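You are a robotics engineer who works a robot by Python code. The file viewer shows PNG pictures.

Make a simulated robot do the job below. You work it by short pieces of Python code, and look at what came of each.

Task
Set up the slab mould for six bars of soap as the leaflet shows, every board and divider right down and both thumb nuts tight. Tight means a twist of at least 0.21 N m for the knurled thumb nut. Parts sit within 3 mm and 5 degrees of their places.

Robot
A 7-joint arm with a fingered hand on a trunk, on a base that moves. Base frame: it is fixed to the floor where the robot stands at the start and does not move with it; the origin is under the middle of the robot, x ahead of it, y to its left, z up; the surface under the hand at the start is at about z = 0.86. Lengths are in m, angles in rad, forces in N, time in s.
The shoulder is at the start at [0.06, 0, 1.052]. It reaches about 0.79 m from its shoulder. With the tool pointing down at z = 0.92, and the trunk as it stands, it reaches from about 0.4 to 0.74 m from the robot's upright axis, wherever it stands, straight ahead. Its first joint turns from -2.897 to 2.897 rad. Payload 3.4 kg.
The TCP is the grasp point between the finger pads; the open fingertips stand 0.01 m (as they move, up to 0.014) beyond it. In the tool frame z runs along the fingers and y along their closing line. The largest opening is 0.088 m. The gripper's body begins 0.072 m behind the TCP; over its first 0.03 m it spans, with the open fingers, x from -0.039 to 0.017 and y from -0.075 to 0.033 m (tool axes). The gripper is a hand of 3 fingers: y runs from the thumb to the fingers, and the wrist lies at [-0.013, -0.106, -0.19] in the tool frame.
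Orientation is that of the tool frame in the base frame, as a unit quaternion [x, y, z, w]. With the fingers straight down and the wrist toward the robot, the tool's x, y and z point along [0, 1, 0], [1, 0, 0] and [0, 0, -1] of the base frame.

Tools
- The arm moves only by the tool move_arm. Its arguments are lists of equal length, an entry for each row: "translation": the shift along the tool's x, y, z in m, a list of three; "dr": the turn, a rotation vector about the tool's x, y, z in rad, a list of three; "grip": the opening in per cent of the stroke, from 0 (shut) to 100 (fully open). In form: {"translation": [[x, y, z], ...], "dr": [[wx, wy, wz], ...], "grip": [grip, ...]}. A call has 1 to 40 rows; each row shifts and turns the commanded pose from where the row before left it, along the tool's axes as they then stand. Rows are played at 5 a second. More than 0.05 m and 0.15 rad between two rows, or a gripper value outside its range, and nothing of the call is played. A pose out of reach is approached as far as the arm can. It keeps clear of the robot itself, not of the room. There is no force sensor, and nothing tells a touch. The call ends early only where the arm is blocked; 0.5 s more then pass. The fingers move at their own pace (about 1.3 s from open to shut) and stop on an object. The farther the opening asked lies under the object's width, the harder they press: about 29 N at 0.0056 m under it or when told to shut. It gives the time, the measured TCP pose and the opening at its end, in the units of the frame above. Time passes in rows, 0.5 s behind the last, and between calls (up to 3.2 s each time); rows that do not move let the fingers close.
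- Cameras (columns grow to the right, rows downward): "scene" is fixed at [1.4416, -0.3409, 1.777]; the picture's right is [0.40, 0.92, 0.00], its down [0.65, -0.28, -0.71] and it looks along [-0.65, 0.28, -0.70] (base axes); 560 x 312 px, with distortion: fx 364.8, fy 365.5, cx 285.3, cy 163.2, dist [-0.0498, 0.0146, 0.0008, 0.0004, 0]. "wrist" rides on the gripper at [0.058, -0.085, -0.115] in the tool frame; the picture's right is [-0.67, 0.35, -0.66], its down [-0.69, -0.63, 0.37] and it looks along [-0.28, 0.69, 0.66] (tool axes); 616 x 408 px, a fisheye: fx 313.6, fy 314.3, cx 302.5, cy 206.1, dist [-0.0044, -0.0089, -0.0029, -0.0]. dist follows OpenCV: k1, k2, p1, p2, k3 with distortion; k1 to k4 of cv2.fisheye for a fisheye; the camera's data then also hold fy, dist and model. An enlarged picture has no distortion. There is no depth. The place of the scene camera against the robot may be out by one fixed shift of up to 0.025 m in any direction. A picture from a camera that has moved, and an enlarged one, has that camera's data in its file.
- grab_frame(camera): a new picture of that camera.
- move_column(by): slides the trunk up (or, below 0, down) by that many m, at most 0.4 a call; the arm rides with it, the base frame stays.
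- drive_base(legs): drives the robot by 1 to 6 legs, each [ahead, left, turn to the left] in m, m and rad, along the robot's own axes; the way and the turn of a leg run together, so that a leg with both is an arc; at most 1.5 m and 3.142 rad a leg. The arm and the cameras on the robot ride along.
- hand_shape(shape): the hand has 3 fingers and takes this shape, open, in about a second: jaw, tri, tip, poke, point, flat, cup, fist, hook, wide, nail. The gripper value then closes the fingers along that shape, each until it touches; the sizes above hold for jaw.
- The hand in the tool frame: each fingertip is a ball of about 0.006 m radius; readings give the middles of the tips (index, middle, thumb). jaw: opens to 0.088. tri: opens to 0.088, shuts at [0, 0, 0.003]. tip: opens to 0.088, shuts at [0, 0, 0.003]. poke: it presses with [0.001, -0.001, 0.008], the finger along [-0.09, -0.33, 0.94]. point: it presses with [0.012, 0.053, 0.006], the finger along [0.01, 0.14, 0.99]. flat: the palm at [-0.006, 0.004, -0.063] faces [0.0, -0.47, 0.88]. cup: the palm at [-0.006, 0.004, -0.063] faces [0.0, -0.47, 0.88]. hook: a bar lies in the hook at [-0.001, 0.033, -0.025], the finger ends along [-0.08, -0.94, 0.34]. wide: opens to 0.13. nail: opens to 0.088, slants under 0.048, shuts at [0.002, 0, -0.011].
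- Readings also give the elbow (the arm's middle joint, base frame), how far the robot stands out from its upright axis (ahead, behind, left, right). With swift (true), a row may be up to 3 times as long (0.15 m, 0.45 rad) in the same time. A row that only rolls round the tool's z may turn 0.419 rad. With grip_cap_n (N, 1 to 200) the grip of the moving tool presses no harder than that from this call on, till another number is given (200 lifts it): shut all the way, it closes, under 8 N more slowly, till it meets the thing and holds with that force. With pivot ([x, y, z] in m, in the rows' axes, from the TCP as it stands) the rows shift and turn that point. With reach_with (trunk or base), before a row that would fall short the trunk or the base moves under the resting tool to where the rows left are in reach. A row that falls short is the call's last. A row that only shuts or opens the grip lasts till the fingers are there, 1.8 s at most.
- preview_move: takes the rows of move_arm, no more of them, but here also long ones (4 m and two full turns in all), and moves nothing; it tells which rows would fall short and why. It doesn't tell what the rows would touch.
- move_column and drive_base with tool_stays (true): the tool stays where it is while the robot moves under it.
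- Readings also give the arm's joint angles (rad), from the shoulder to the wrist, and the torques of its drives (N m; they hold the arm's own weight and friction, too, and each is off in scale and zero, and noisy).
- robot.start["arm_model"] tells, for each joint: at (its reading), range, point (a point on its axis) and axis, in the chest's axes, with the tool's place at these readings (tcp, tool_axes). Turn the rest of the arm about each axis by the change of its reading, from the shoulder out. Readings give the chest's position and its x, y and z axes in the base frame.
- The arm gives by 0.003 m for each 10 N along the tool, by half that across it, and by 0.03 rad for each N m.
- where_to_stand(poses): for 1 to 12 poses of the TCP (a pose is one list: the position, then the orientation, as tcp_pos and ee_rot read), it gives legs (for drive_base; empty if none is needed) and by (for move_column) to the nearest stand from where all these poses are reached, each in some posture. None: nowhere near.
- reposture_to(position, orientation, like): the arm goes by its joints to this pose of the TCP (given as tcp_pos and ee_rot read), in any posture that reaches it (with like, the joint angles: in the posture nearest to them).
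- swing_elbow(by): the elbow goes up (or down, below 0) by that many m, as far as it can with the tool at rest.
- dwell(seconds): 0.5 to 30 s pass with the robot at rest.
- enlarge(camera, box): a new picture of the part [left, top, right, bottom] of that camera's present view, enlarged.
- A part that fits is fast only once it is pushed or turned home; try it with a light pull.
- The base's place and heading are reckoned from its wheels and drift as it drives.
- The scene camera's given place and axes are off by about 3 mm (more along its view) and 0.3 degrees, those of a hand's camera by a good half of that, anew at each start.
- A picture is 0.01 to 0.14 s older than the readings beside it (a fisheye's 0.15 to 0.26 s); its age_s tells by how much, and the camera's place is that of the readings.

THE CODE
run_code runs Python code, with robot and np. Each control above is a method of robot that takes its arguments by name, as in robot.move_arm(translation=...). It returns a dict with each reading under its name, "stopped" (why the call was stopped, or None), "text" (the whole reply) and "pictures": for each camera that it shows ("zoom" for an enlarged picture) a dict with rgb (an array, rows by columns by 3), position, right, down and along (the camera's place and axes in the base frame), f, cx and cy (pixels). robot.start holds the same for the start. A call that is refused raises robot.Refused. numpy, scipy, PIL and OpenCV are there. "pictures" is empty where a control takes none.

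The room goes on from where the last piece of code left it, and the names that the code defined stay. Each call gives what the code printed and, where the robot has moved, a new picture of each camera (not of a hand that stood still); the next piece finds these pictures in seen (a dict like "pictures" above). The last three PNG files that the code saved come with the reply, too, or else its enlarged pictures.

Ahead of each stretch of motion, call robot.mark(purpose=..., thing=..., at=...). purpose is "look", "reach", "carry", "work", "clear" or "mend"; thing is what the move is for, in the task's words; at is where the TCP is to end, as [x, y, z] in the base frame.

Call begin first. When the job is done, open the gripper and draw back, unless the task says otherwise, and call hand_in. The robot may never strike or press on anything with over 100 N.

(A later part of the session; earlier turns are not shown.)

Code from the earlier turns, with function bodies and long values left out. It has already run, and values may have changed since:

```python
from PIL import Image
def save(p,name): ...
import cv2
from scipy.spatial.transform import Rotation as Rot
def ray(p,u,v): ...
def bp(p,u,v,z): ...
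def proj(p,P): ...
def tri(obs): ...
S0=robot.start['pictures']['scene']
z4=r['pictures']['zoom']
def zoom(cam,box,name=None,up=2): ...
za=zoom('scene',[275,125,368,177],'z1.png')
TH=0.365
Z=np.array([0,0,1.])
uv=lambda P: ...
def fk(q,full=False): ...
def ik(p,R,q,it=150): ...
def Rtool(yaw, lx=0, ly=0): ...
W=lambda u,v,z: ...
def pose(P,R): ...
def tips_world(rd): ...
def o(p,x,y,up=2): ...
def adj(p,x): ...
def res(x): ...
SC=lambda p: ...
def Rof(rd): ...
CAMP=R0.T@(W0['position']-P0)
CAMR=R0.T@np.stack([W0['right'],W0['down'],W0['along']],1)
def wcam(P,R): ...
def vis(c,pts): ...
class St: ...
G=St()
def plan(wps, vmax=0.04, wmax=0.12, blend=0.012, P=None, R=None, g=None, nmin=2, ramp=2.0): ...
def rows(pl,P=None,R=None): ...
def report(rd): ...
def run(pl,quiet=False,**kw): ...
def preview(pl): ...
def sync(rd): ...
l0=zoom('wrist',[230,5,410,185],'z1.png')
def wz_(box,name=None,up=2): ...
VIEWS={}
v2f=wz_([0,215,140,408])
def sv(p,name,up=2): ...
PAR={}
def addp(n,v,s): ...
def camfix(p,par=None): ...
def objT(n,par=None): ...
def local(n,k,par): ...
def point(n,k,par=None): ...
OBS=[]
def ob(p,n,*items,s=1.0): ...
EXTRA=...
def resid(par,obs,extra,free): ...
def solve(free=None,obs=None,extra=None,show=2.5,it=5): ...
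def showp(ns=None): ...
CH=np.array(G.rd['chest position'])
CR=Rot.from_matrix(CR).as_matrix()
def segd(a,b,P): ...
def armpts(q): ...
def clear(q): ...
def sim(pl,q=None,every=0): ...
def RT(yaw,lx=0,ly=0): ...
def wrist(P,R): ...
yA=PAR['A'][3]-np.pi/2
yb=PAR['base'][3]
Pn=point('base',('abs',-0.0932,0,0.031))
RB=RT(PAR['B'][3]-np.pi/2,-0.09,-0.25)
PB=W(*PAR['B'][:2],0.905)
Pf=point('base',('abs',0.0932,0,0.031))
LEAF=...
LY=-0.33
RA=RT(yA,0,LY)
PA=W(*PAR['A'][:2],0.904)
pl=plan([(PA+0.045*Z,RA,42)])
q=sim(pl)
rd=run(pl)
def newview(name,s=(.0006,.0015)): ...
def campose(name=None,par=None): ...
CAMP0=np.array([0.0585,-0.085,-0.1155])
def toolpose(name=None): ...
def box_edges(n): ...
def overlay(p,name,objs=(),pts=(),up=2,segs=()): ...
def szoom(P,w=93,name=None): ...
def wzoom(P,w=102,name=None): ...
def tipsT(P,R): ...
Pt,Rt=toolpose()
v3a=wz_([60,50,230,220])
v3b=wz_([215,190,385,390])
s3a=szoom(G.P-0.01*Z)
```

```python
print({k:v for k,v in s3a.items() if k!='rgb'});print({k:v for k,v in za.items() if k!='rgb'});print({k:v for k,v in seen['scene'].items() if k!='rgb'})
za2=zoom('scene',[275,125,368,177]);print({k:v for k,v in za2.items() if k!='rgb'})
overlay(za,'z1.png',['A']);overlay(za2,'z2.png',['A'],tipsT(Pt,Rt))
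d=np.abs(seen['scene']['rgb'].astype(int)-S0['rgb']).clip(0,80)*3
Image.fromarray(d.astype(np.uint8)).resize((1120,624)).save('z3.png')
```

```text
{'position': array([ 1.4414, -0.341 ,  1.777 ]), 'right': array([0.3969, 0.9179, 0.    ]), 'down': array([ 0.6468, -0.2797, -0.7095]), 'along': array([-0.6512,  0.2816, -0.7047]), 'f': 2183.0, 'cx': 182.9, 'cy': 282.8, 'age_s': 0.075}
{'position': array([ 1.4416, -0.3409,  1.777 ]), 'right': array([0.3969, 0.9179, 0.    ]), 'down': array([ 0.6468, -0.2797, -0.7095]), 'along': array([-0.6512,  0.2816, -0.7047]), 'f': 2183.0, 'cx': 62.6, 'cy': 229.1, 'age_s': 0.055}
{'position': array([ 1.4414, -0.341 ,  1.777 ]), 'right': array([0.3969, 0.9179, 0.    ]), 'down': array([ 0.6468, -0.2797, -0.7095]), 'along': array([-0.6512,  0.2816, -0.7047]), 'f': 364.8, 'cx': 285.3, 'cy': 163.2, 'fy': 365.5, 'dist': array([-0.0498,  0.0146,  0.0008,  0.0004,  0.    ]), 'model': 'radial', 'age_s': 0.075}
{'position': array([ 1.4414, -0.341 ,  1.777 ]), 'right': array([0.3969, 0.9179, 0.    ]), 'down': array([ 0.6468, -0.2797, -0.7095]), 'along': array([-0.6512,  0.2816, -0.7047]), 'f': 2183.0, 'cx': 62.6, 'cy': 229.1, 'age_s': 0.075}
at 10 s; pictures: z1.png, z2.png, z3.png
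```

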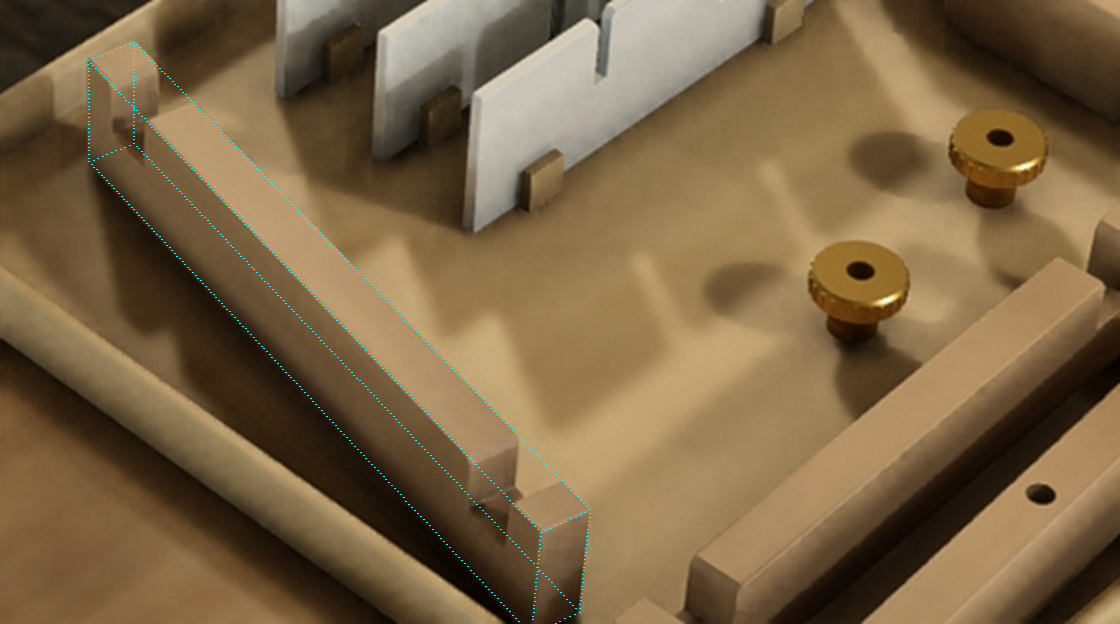

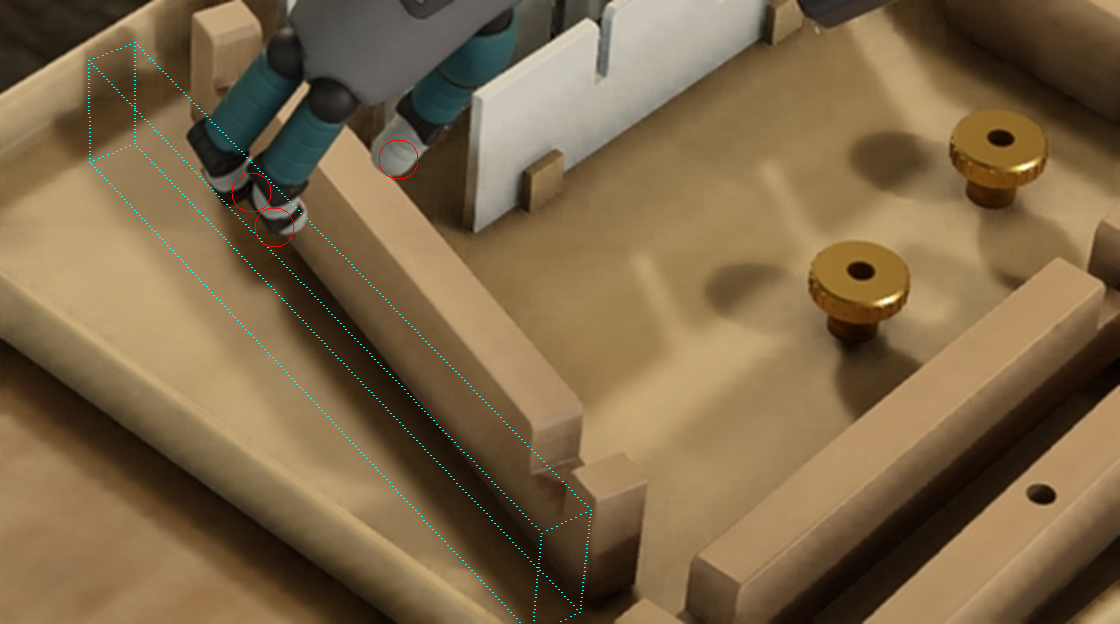

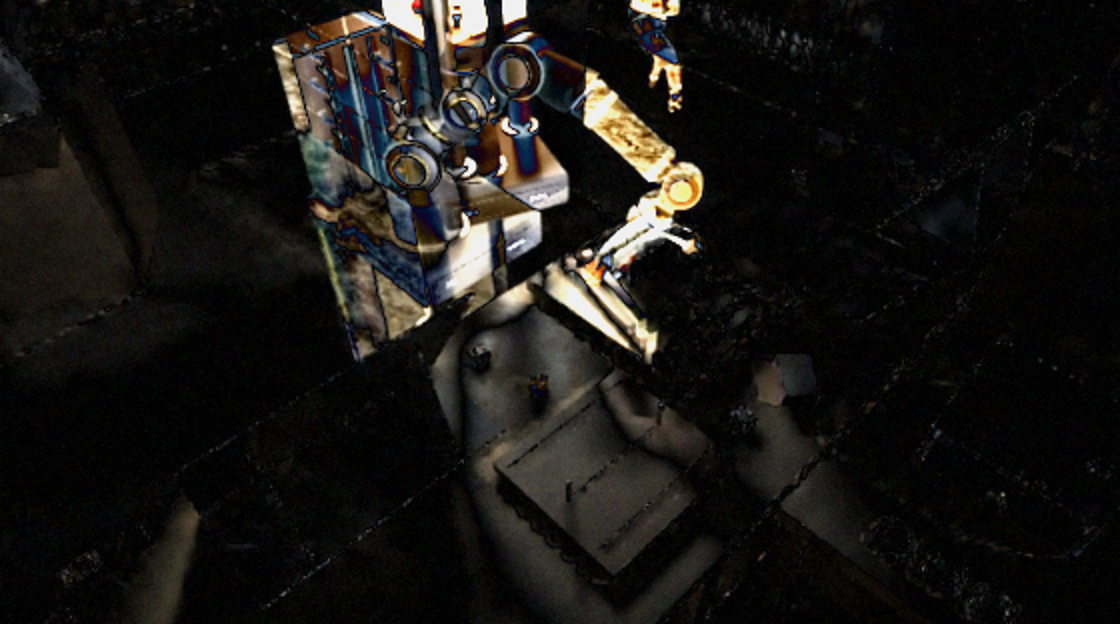

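```python
r=robot.grab_frame(camera='wrist');Wn=dict(r['pictures']['wrist']);Wn['view']='v3'
print({k:v for k,v in Wn.items() if k!='rgb'})
overlay(Wn,'z1.png',['A','base','B','L','d2'])
r=robot.grab_frame(camera='scene');Sn=r['pictures']['scene']
s3b=zoom('scene',[255,110,375,190]);overlay(s3b,'z2.png',['A','base','B','L','d2'])
overlay(v2f,'z3.png',['A','base','B','L','d2'])
```

```text
{'position': array([0.6599, 0.1848, 1.0372]), 'right': array([-0.361 , -0.4157,  0.8348]), 'down': array([-0.8593,  0.4961, -0.1245]), 'along': array([-0.3624, -0.7623, -0.5363]), 'f': 313.6, 'cx': 302.5, 'cy': 206.1, 'fy': 314.3, 'dist': array([-0.0044, -0.0089, -0.0029, -0.    ]), 'model': 'fisheye', 'age_s': 0.232, 'view': 'v3'}
at 10 s; pictures: z1.png, z2.png, z3.png
```

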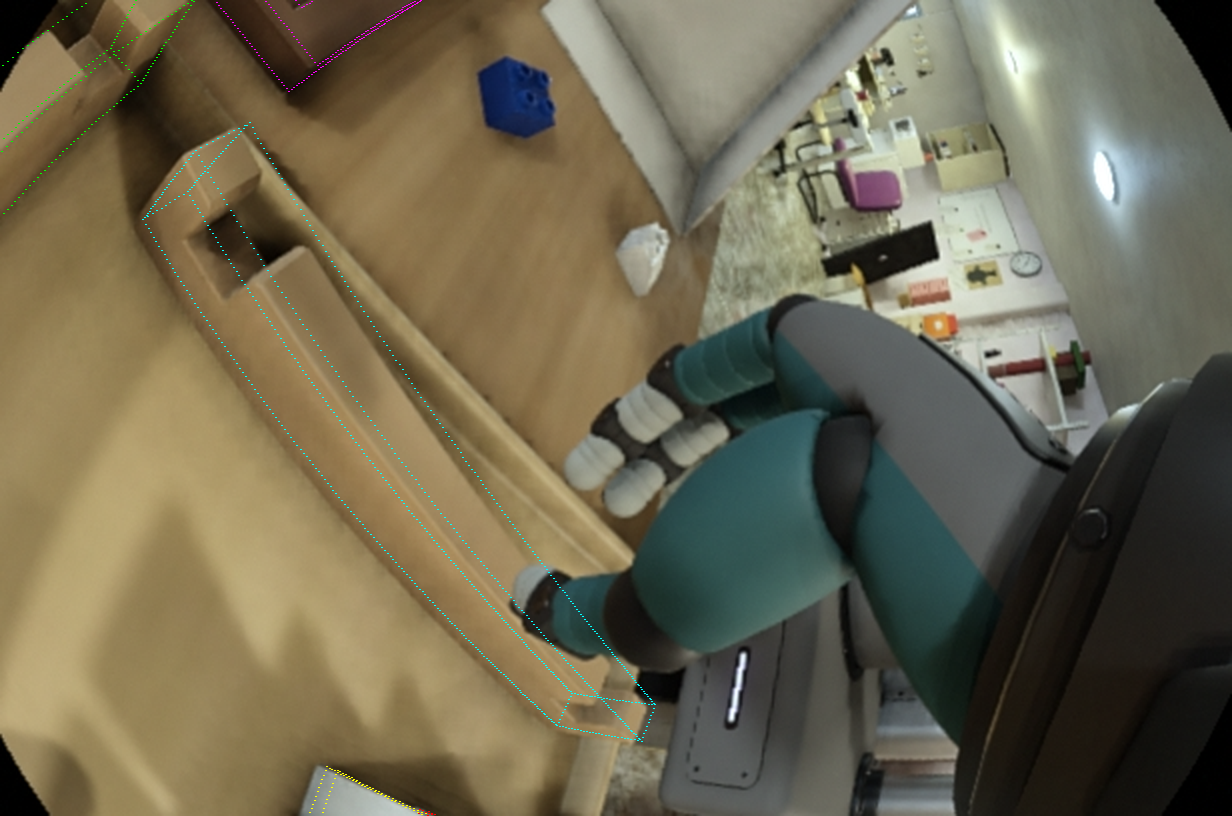

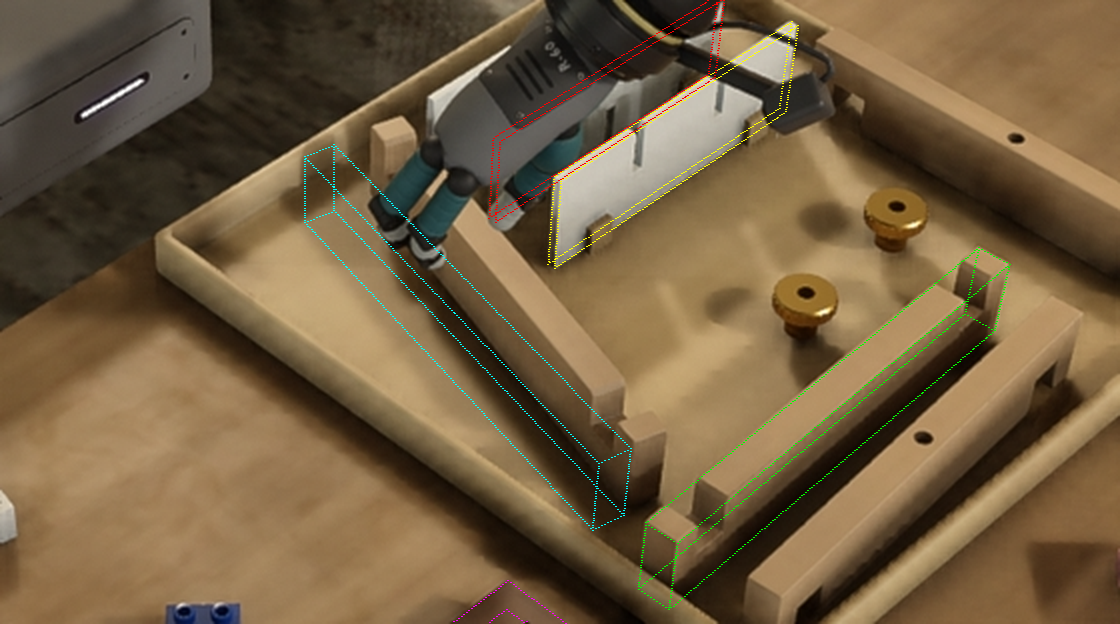

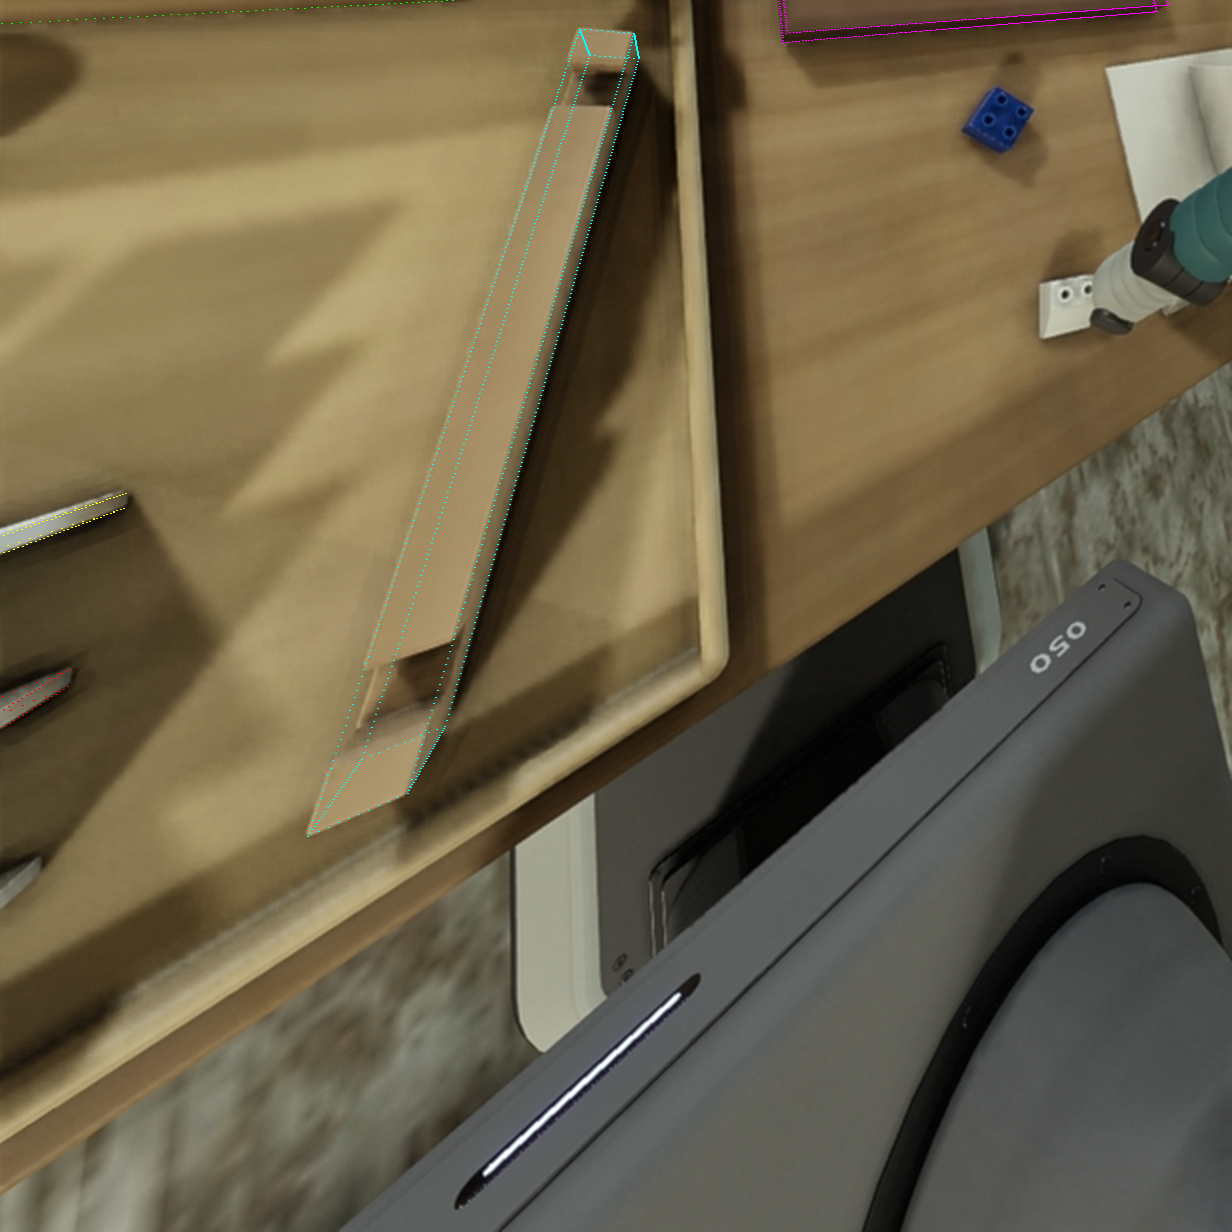

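```python
rd=robot.dwell(seconds=0.6);G.rd=rd;report(rd)
r=robot.grab_frame(camera='wrist');Wn=dict(r['pictures']['wrist'])
G.view='v4';VIEWS['v4']=dict(rd=rd,W=dict(Wn),P=G.P.copy(),R=G.R.copy());addp('v4',np.zeros(6),[.0006]*3+[.0015]*3);Wn['view']='v4'
overlay(Wn,'z1.png',['A','base','B','L','d2'])
s4a=zoom('scene',[275,125,368,177]);overlay(s4a,'z2.png',['A'])
```

```text
t 10.5 stopped None uvz [ 0.574  -0.128   0.9483] err mm(uvz) [ 0.013   1.9926 -0.7   ] rot err [ 0.0019 -0.004   0.0007] gap 0.0338
  q [-0.695, 0.717, -0.279, 1.489, -0.143, 1.588, 2.161] tau [-0.04, -10.86, -1.33, -3.76, -0.36, 0.38, 0.07] elbow [ 0.3938 -0.1456  1.2809] chest z 1.1067
at 10 s; pictures: scene, wrist, z1.png, z2.png
```

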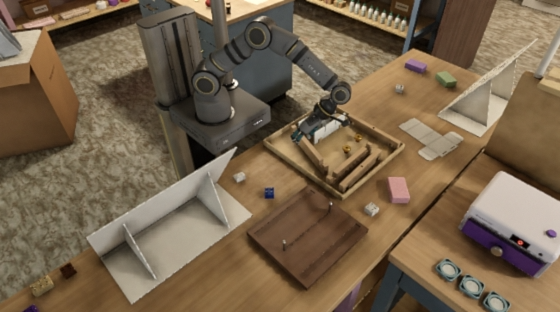

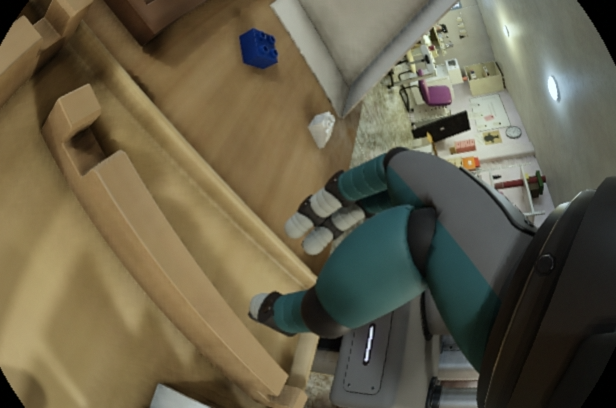

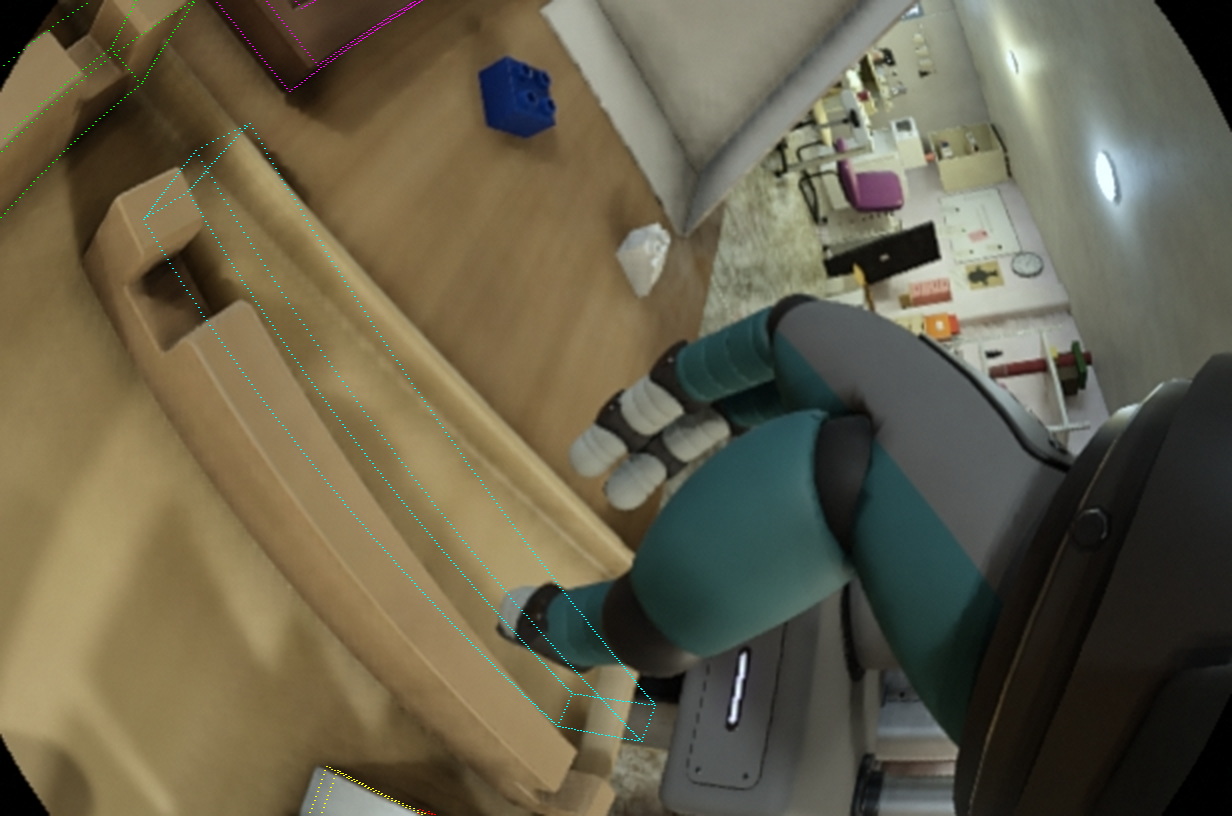

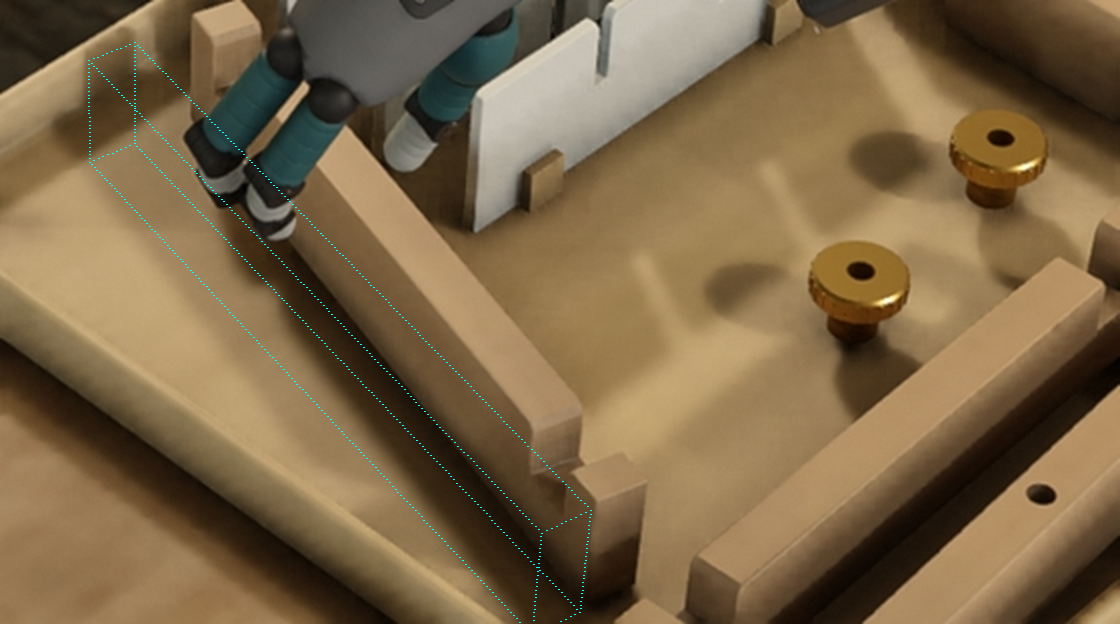

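```python
v4a=wz_([20,0,190,170],'z1.png');v4b=wz_([140,260,320,408],'z2.png')
print(G.rd['fingertips'])
```

```text
[[0.0043, 0.0248, 0.0045], [-0.0087, 0.0256, 0.0032], [-0.0003, -0.0252, 0.0025]]
at 10 s; pictures: z1.png, z2.png
```

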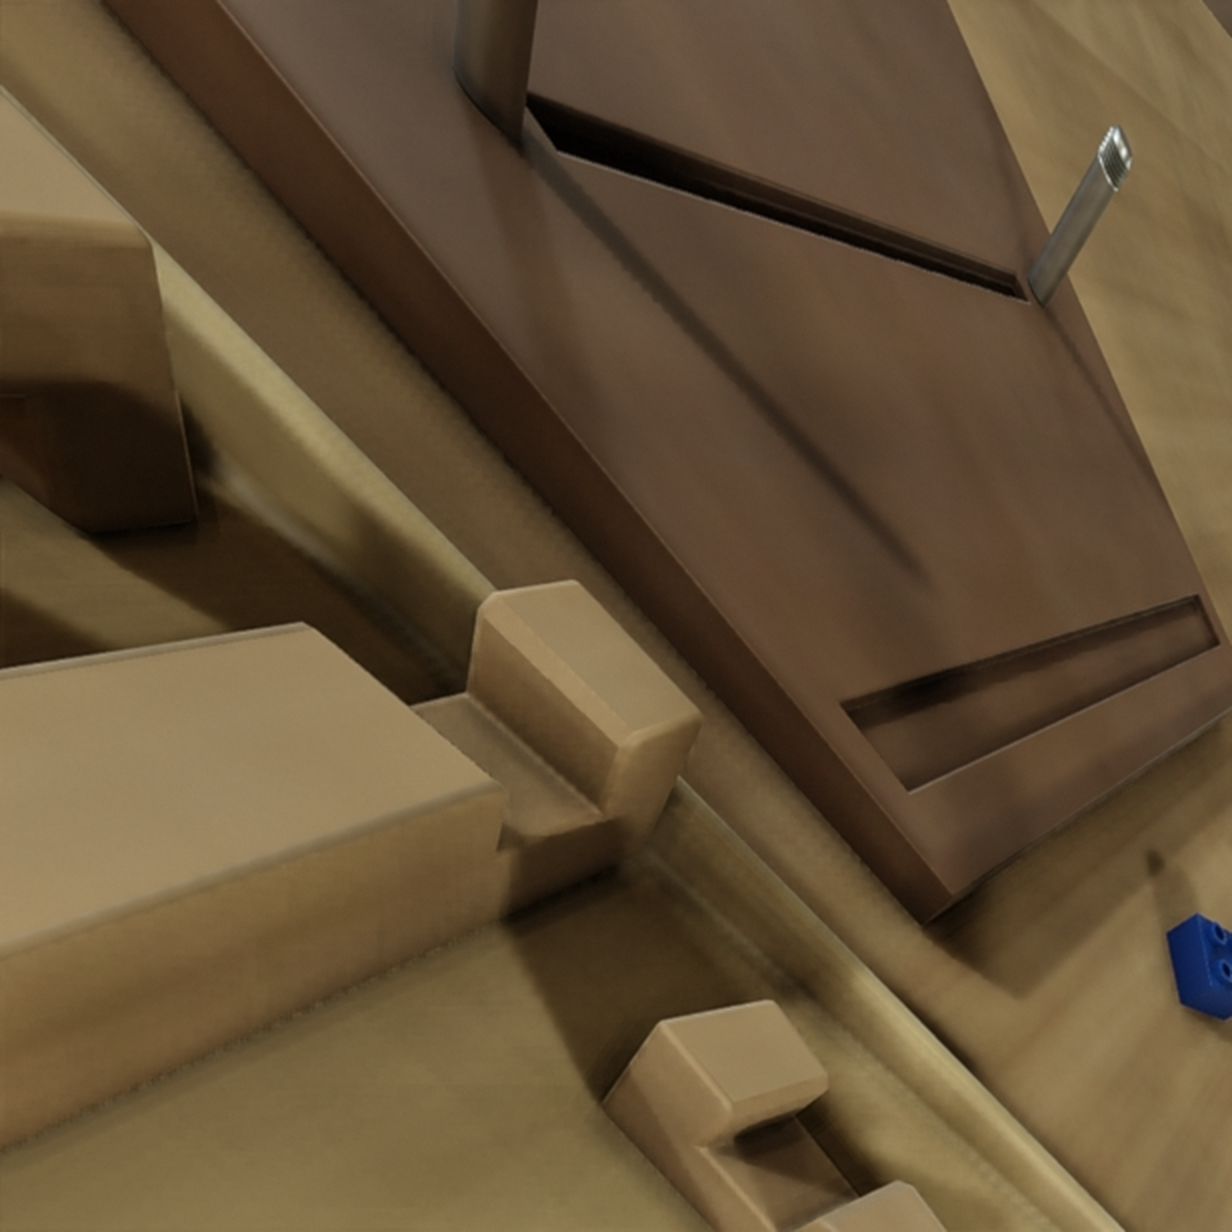

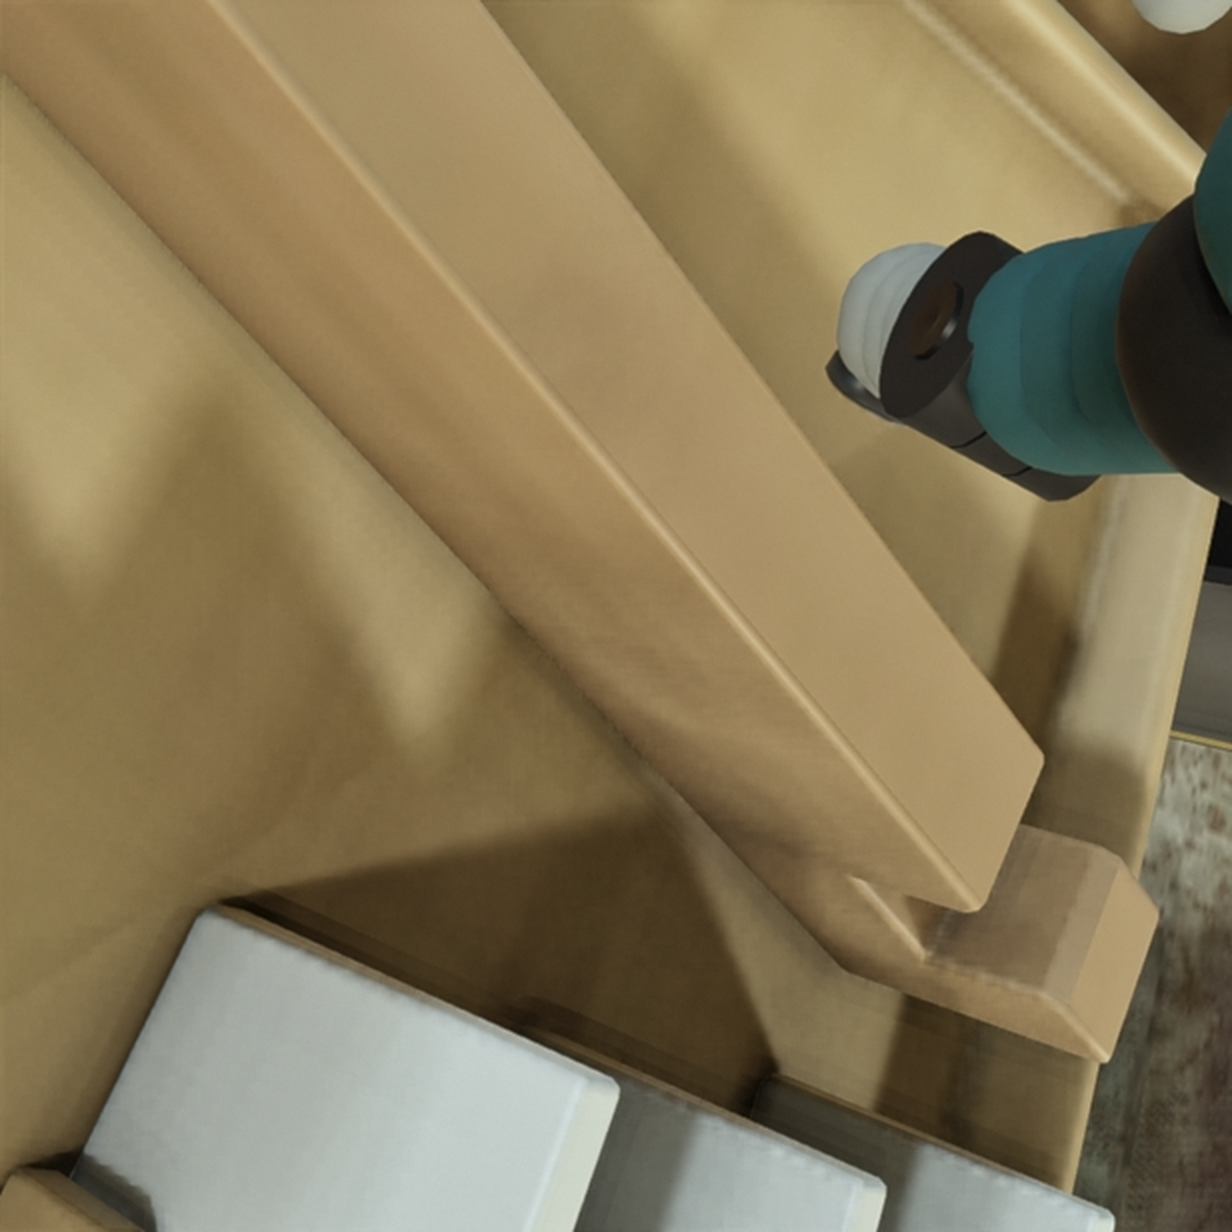

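```python
addp('A@2',PAR['A']+[0,0.028,0,-0.05],[.05,.05,.02,.5]);EXTRA.append(lambda p:[(p['A'][2]-p['A@2'][2])/1e-4])
ob(v4a,'base',(('c',-1,1,0),954,894),(('c',-1,1,-1),924,927),(('g',-1,-1,1),840,705),(('g',-1,1,1),908,793),(('g',-1,-1,-1),1201,594),(('g',-1,1,-1),1221,645),(('m',-1,1),557,152),(('m',-1,-1),1031,303),(('m',1,-1),1017,276),(('s',-1),1119,137),s=1.5)
ob(v4a,'B',((-1,-1,0),574,578),((-1,1,0),703,718),s=2);ob(v4a,'C',((-1,1,0),150,238),((-1,1,-1),196,521),s=2)
ob(v4a,'A@2',((1,1,0),661,1020),((1,-1,0),772,998),((1,1,-1),604,1103),s=2)
ob(v4b,'A@2',((-1,1,0),1106,1064),((-1,-1,0),1161,910),((-1,1,-1),843,970),s=2)
ob(v4b,'L',((-1,-1,0),586,1073),((-1,1,0),621,1083),((-1,-1,-1),200,909),s=2);ob(v4b,'d2',((-1,-1,0),860,1178),((-1,1,0),887,1186),s=2);ob(v4b,'d1',((-1,-1,0),1095,1207),((-1,1,0),1115,1214),s=2)
ob(s4a,'A@2',((-1,-1,0),190,14),((1,1,0),648,481),((1,-1,0),597,503))
solve();showp(['scene','odo','mount','v0','v1','v2','v4','base','bd','A@2','B','C','D','sd','ed','L','ld','cd'])
Pt,Rt=toolpose();print(uv(Pt),uv(Pt-G.P),uv(Rot.from_matrix(Rt@G.R.T).as_rotvec()))
v4c=wz_([240,180,380,330]);overlay(v4c,'z1.png',['A@2'],tipsT(Pt,Rt));overlay(s4a,'z2.png',['A@2'],tipsT(Pt,Rt))
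```

```text
rms 0.5695103717856842 rest chi2 10.519800241330175
scene [ 0.0082 -0.0106  0.0176 -0.0005 -0.0007  0.0048] +- [0.0034 0.0029 0.0026 0.0012 0.0012 0.0021]
odo [ 0.0034 -0.0033  0.0124] +- [0.0012 0.0012 0.0018]
mount [-0.0013  0.0007 -0.0008  0.0016  0.0018  0.0003] +- [0.0007 0.0008 0.0011 0.0011 0.0011 0.0019]
v0 [-0.0001  0.0001 -0.0002  0.0003 -0.0001  0.0001] +- [0.0006 0.0006 0.0005 0.0013 0.0011 0.0013]
v1 [-0.0001 -0.0002  0.      0.0006  0.0003 -0.0001] +- [0.0006 0.0006 0.0005 0.0012 0.0011 0.0013]
v2 [ 0.      0.0002 -0.0003  0.0002  0.0002  0.0004] +- [0.0005 0.0005 0.0005 0.0011 0.001  0.0012]
v4 [-0.     -0.0002  0.0006 -0.0003 -0.0002 -0.0004] +- [0.0005 0.0005 0.0005 0.0013 0.0012 0.0012]
base [ 0.8237 -0.3548  0.8834  0.0143] +- [0.0011 0.0011 0.0012 0.0022]
bd [0.1248 0.1347 0.0184 0.0937 0.0097 0.1235 0.0033 0.0891 0.098  0.048 ] +- [0.0003 0.0004 0.0003 0.0003 0.0001 0.0003 0.0001 0.0002 0.0003 0.0003]
A@2 [ 0.5798 -0.1003  0.9108 -0.2811] +- [0.0008 0.0009 0.0012 0.0027]
B [ 0.7335 -0.0512  0.9108  1.6183] +- [0.0009 0.001  0.0012 0.0026]
C [ 0.7786 -0.0452  0.9067  1.6489] +- [0.001  0.001  0.0012 0.0027]
D [0.68   0.153  0.9067 0.016 ] +- [0.0011 0.0012 0.0012 0.0032]
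sd [0.1227 0.0086 0.0425] +- [0.0003 0.0001 0.0003]
ed [0.1181 0.0083 0.0385] +- [0.0003 0.0001 0.0003]
L [0.5587 0.0393 0.9236 1.5814] +- [0.001  0.0011 0.0012 0.0043]
ld [0.0879 0.0021 0.0555] +- [0.0004 0.0002 0.0005]
cd [0.0835 0.0022 0.0511] +- [0.0003 0.0002 0.0005]
[ 0.5747 -0.1278  0.9471] [ 0.0007  0.0022 -0.0019] [ 0.0009 -0.0039  0.0013]
at 10 s; pictures: z1.png, z2.png
```

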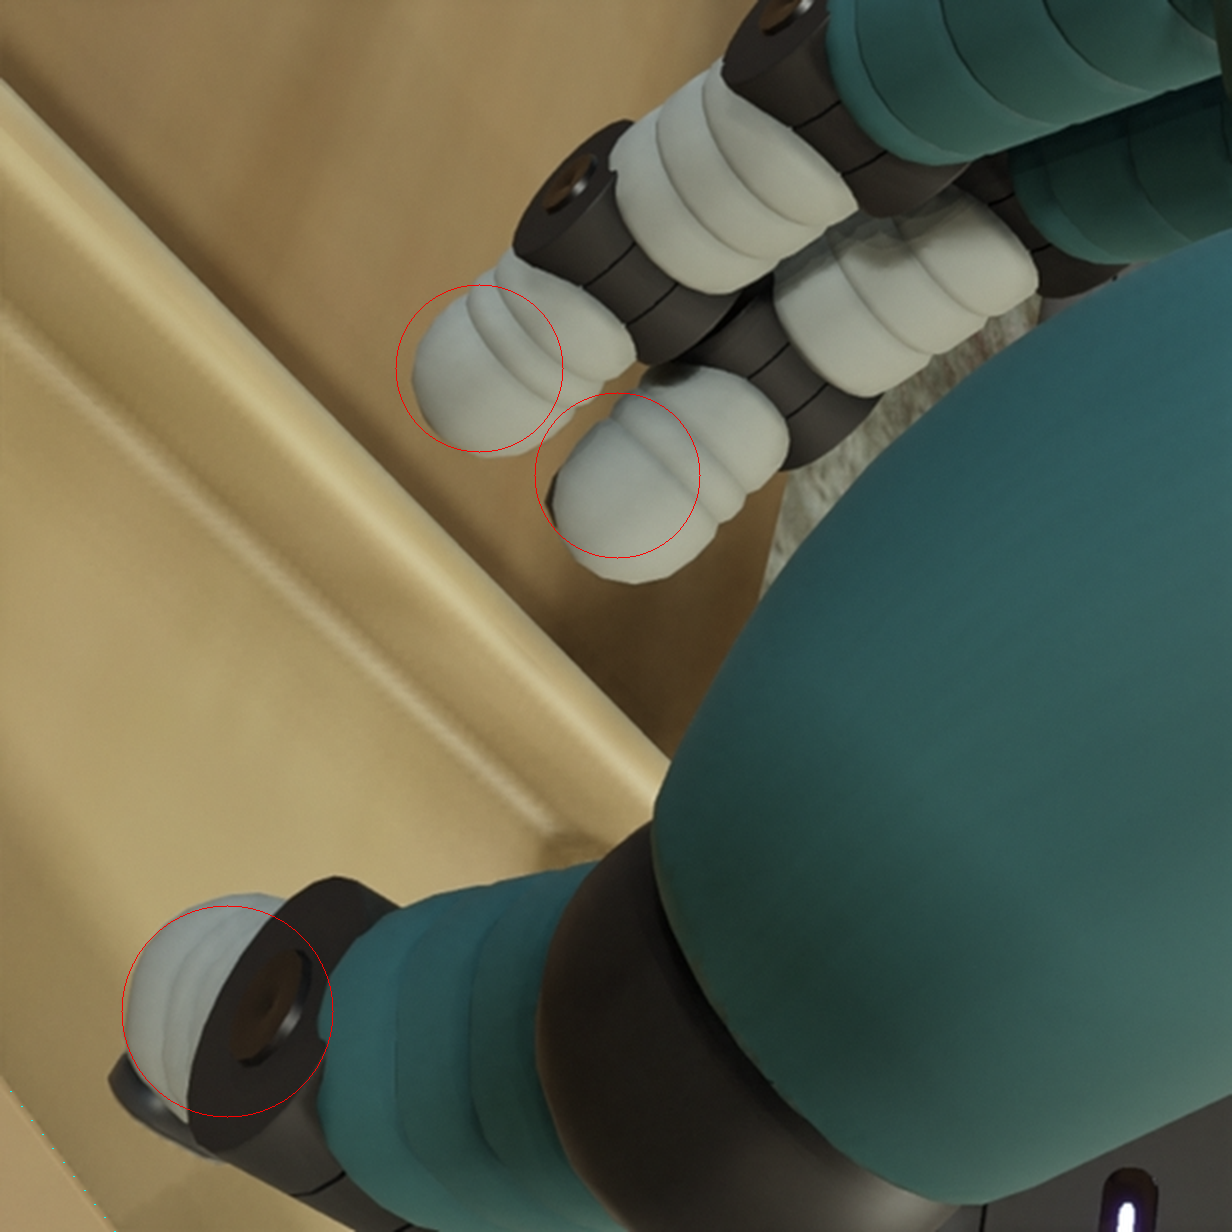

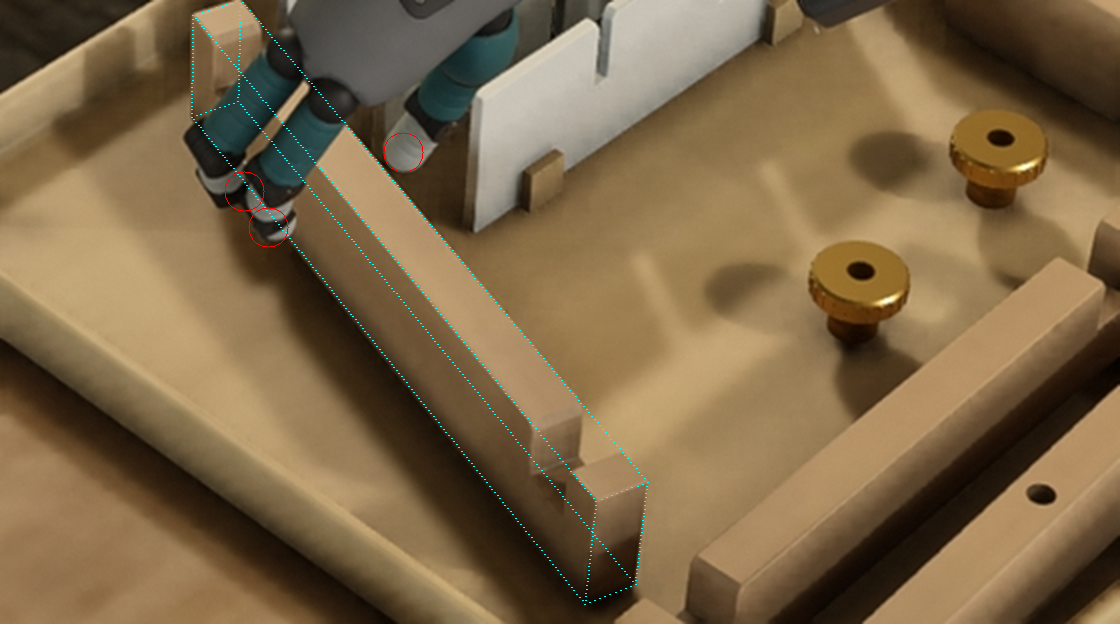

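```python
G.P=G.P+W(0.0004,0.0021,-0.0012);G.R=Rot.from_rotvec(W(0.001,-0.0038,0.001)).as_matrix()@G.R
yA=PAR['A@2'][3]-np.pi/2;RA=RT(yA,0,LY);PA=W(*PAR['A@2'][:2],PAR['A@2'][2]-0.0075)
def hold(pl,n=1): return pl+[pl[-1]]*n
pl=plan([(PA+0.03*Z,RA,42,0.5),(PA,None,42,0.4)]);sim(pl)
robot.mark(purpose='reach',thing='first notched side board',at=[float(a) for a in PA])
rd=run(pl)
s5=szoom(G.P);overlay(s5,'z1.png',['A@2'],tipsT(G.P,G.R))
```

```text
rows 6 q [-0.69  0.89 -0.25  1.35 -0.06  1.59  2.25] err 0.0001 clear 0.309 cam 0.381 ext 0.490
t 12.7 stopped None uvz [ 0.5806 -0.0987  0.9044] err mm(uvz) [0.8186 1.5021 1.0806] rot err [-0.0001 -0.0003  0.0013] gap 0.0338
  q [-0.689, 0.885, -0.255, 1.351, -0.058, 1.592, 2.246] tau [-0.11, -11.67, -1.27, -3.53, -0.4, 0.33, 0.0] elbow [ 0.4122 -0.13    1.2458] chest z 1.1067
at 13 s; pictures: scene, wrist, z1.png
```

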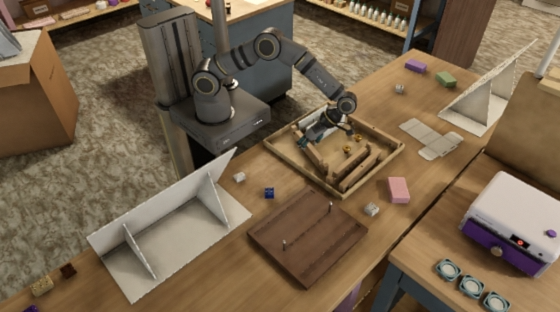

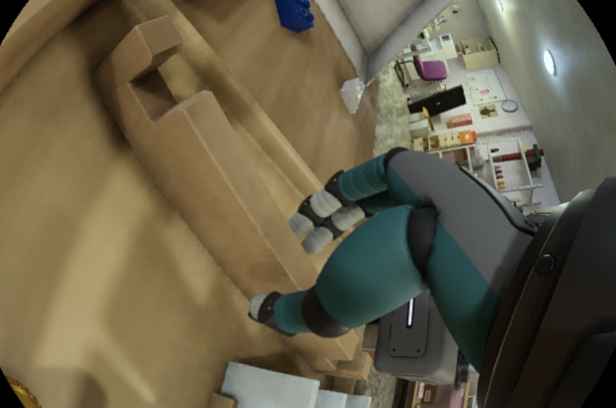

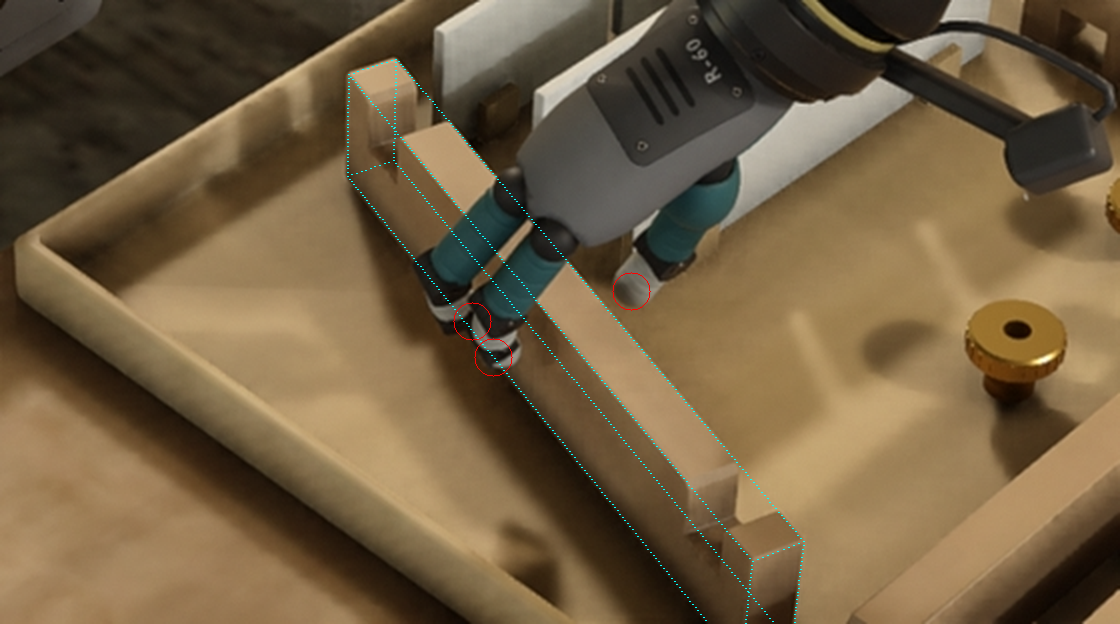

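```python
rd=run([[G.P,G.R,0],[G.P,G.R,0]],grip_cap_n=22);print(rd['fingertips'])
s5=szoom(G.P);overlay(s5,'z1.png',['A@2'],tipsT(G.P,G.R))
```

```text
t 14.3 stopped None uvz [ 0.5784 -0.1008  0.9037] err mm(uvz) [-1.3595 -0.556   0.3806] rot err [-0.0001 -0.0003  0.0013] gap 0.0104
  q [-0.691, 0.881, -0.255, 1.358, -0.058, 1.59, 2.248] tau [-0.2, -11.64, -1.19, -3.99, -0.31, 0.26, 0.03] elbow [ 0.4114 -0.1277  1.2485] chest z 1.1067
[[0.0094, 0.011, 0.0025], [-0.0091, 0.0129, 0.0033], [0.0004, -0.0135, 0.0026]]
at 14 s; pictures: scene, wrist, z1.png
```

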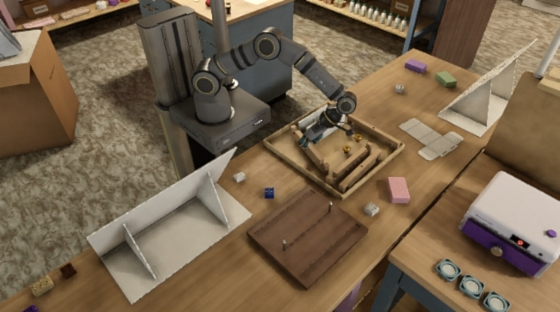

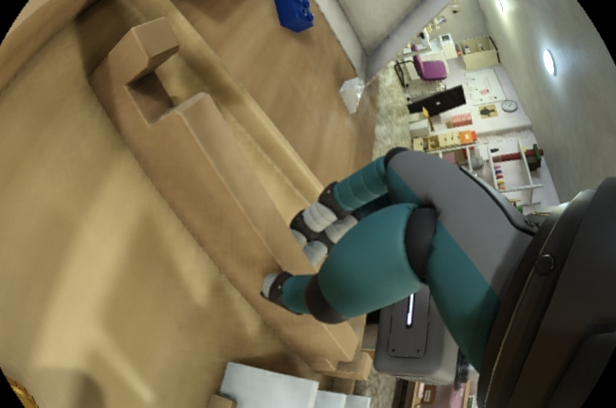

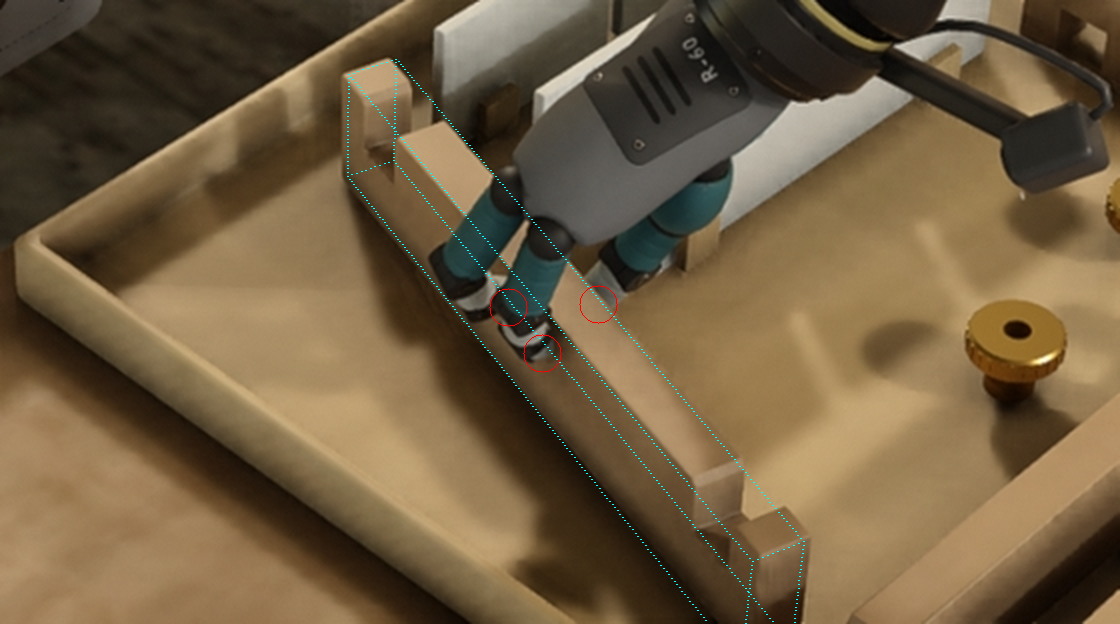

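```python
yb=PAR['base'][3];Pn=point('base',('abs',-PAR['bd'][3],0,0.035));Rn=RT(yb,0,LY)
pl=plan([(G.P+0.015*Z,None,0,0.3),(G.P+0.08*Z,None,0,0.7),(Pn+0.065*Z,Rn,0),(Pn+0.010*Z,None,0,0.5)]);sim(pl)
print(robot.preview_move(**rows(pl))['text'])
robot.mark(purpose='carry',thing='first notched side board',at=[float(a) for a in Pn-0.004*Z])
rd=run(hold(pl));sim([pl[-1]]);print(rd['fingertips'])
```

```text
rows 25 q [-0.18  0.52 -0.36  1.92 -0.8   0.07  0.62] err 0.0001 clear 0.117 cam 0.178 ext 0.491
every row is in reach
fingertips at the last pose, as now bent (base frame): [[0.816, -0.06, 0.923], [0.824, -0.077, 0.929], [0.797, -0.079, 0.926]]
t 19.8 stopped None uvz [ 0.7311 -0.357   0.9296] err mm(uvz) [ 1.0917 -0.8805  1.2411] rot err [0.0003 0.01   0.0014] gap 0.0093
  q [-0.141, 0.513, -0.323, 1.911, -0.749, 0.089, 0.543] tau [-0.45, -9.96, -1.39, -4.22, -0.11, -0.27, 0.04] elbow [ 0.3959 -0.251   1.317 ] chest z 1.1067
rows 1 q [-0.19  0.52 -0.37  1.92 -0.75  0.07  0.57] err 0.0001 clear 0.121 cam 0.184 ext 0.385
[[0.0002, 0.013, 0.0039], [-0.0089, 0.0106, 0.0029], [0.004, -0.011, 0.0018]]
at 20 s; pictures: scene, wrist
```

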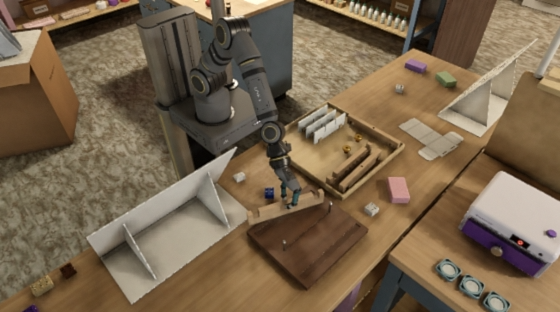

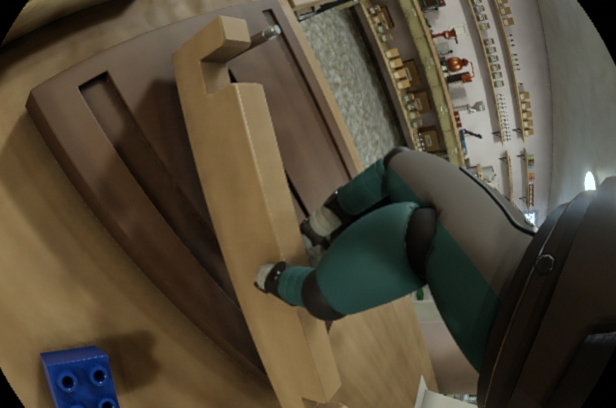

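```python
newview('v5')
s5a=zoom('scene',[240,180,340,236],'z1.png')
v5a=wz_([160,0,300,140],'z2.png');v5b=wz_([230,180,380,330],'z3.png');v5c=wz_([250,306,370,408]);v5d=wz_([15,50,135,170])
```

```text
at 20 s; pictures: z1.png, z2.png, z3.png
```

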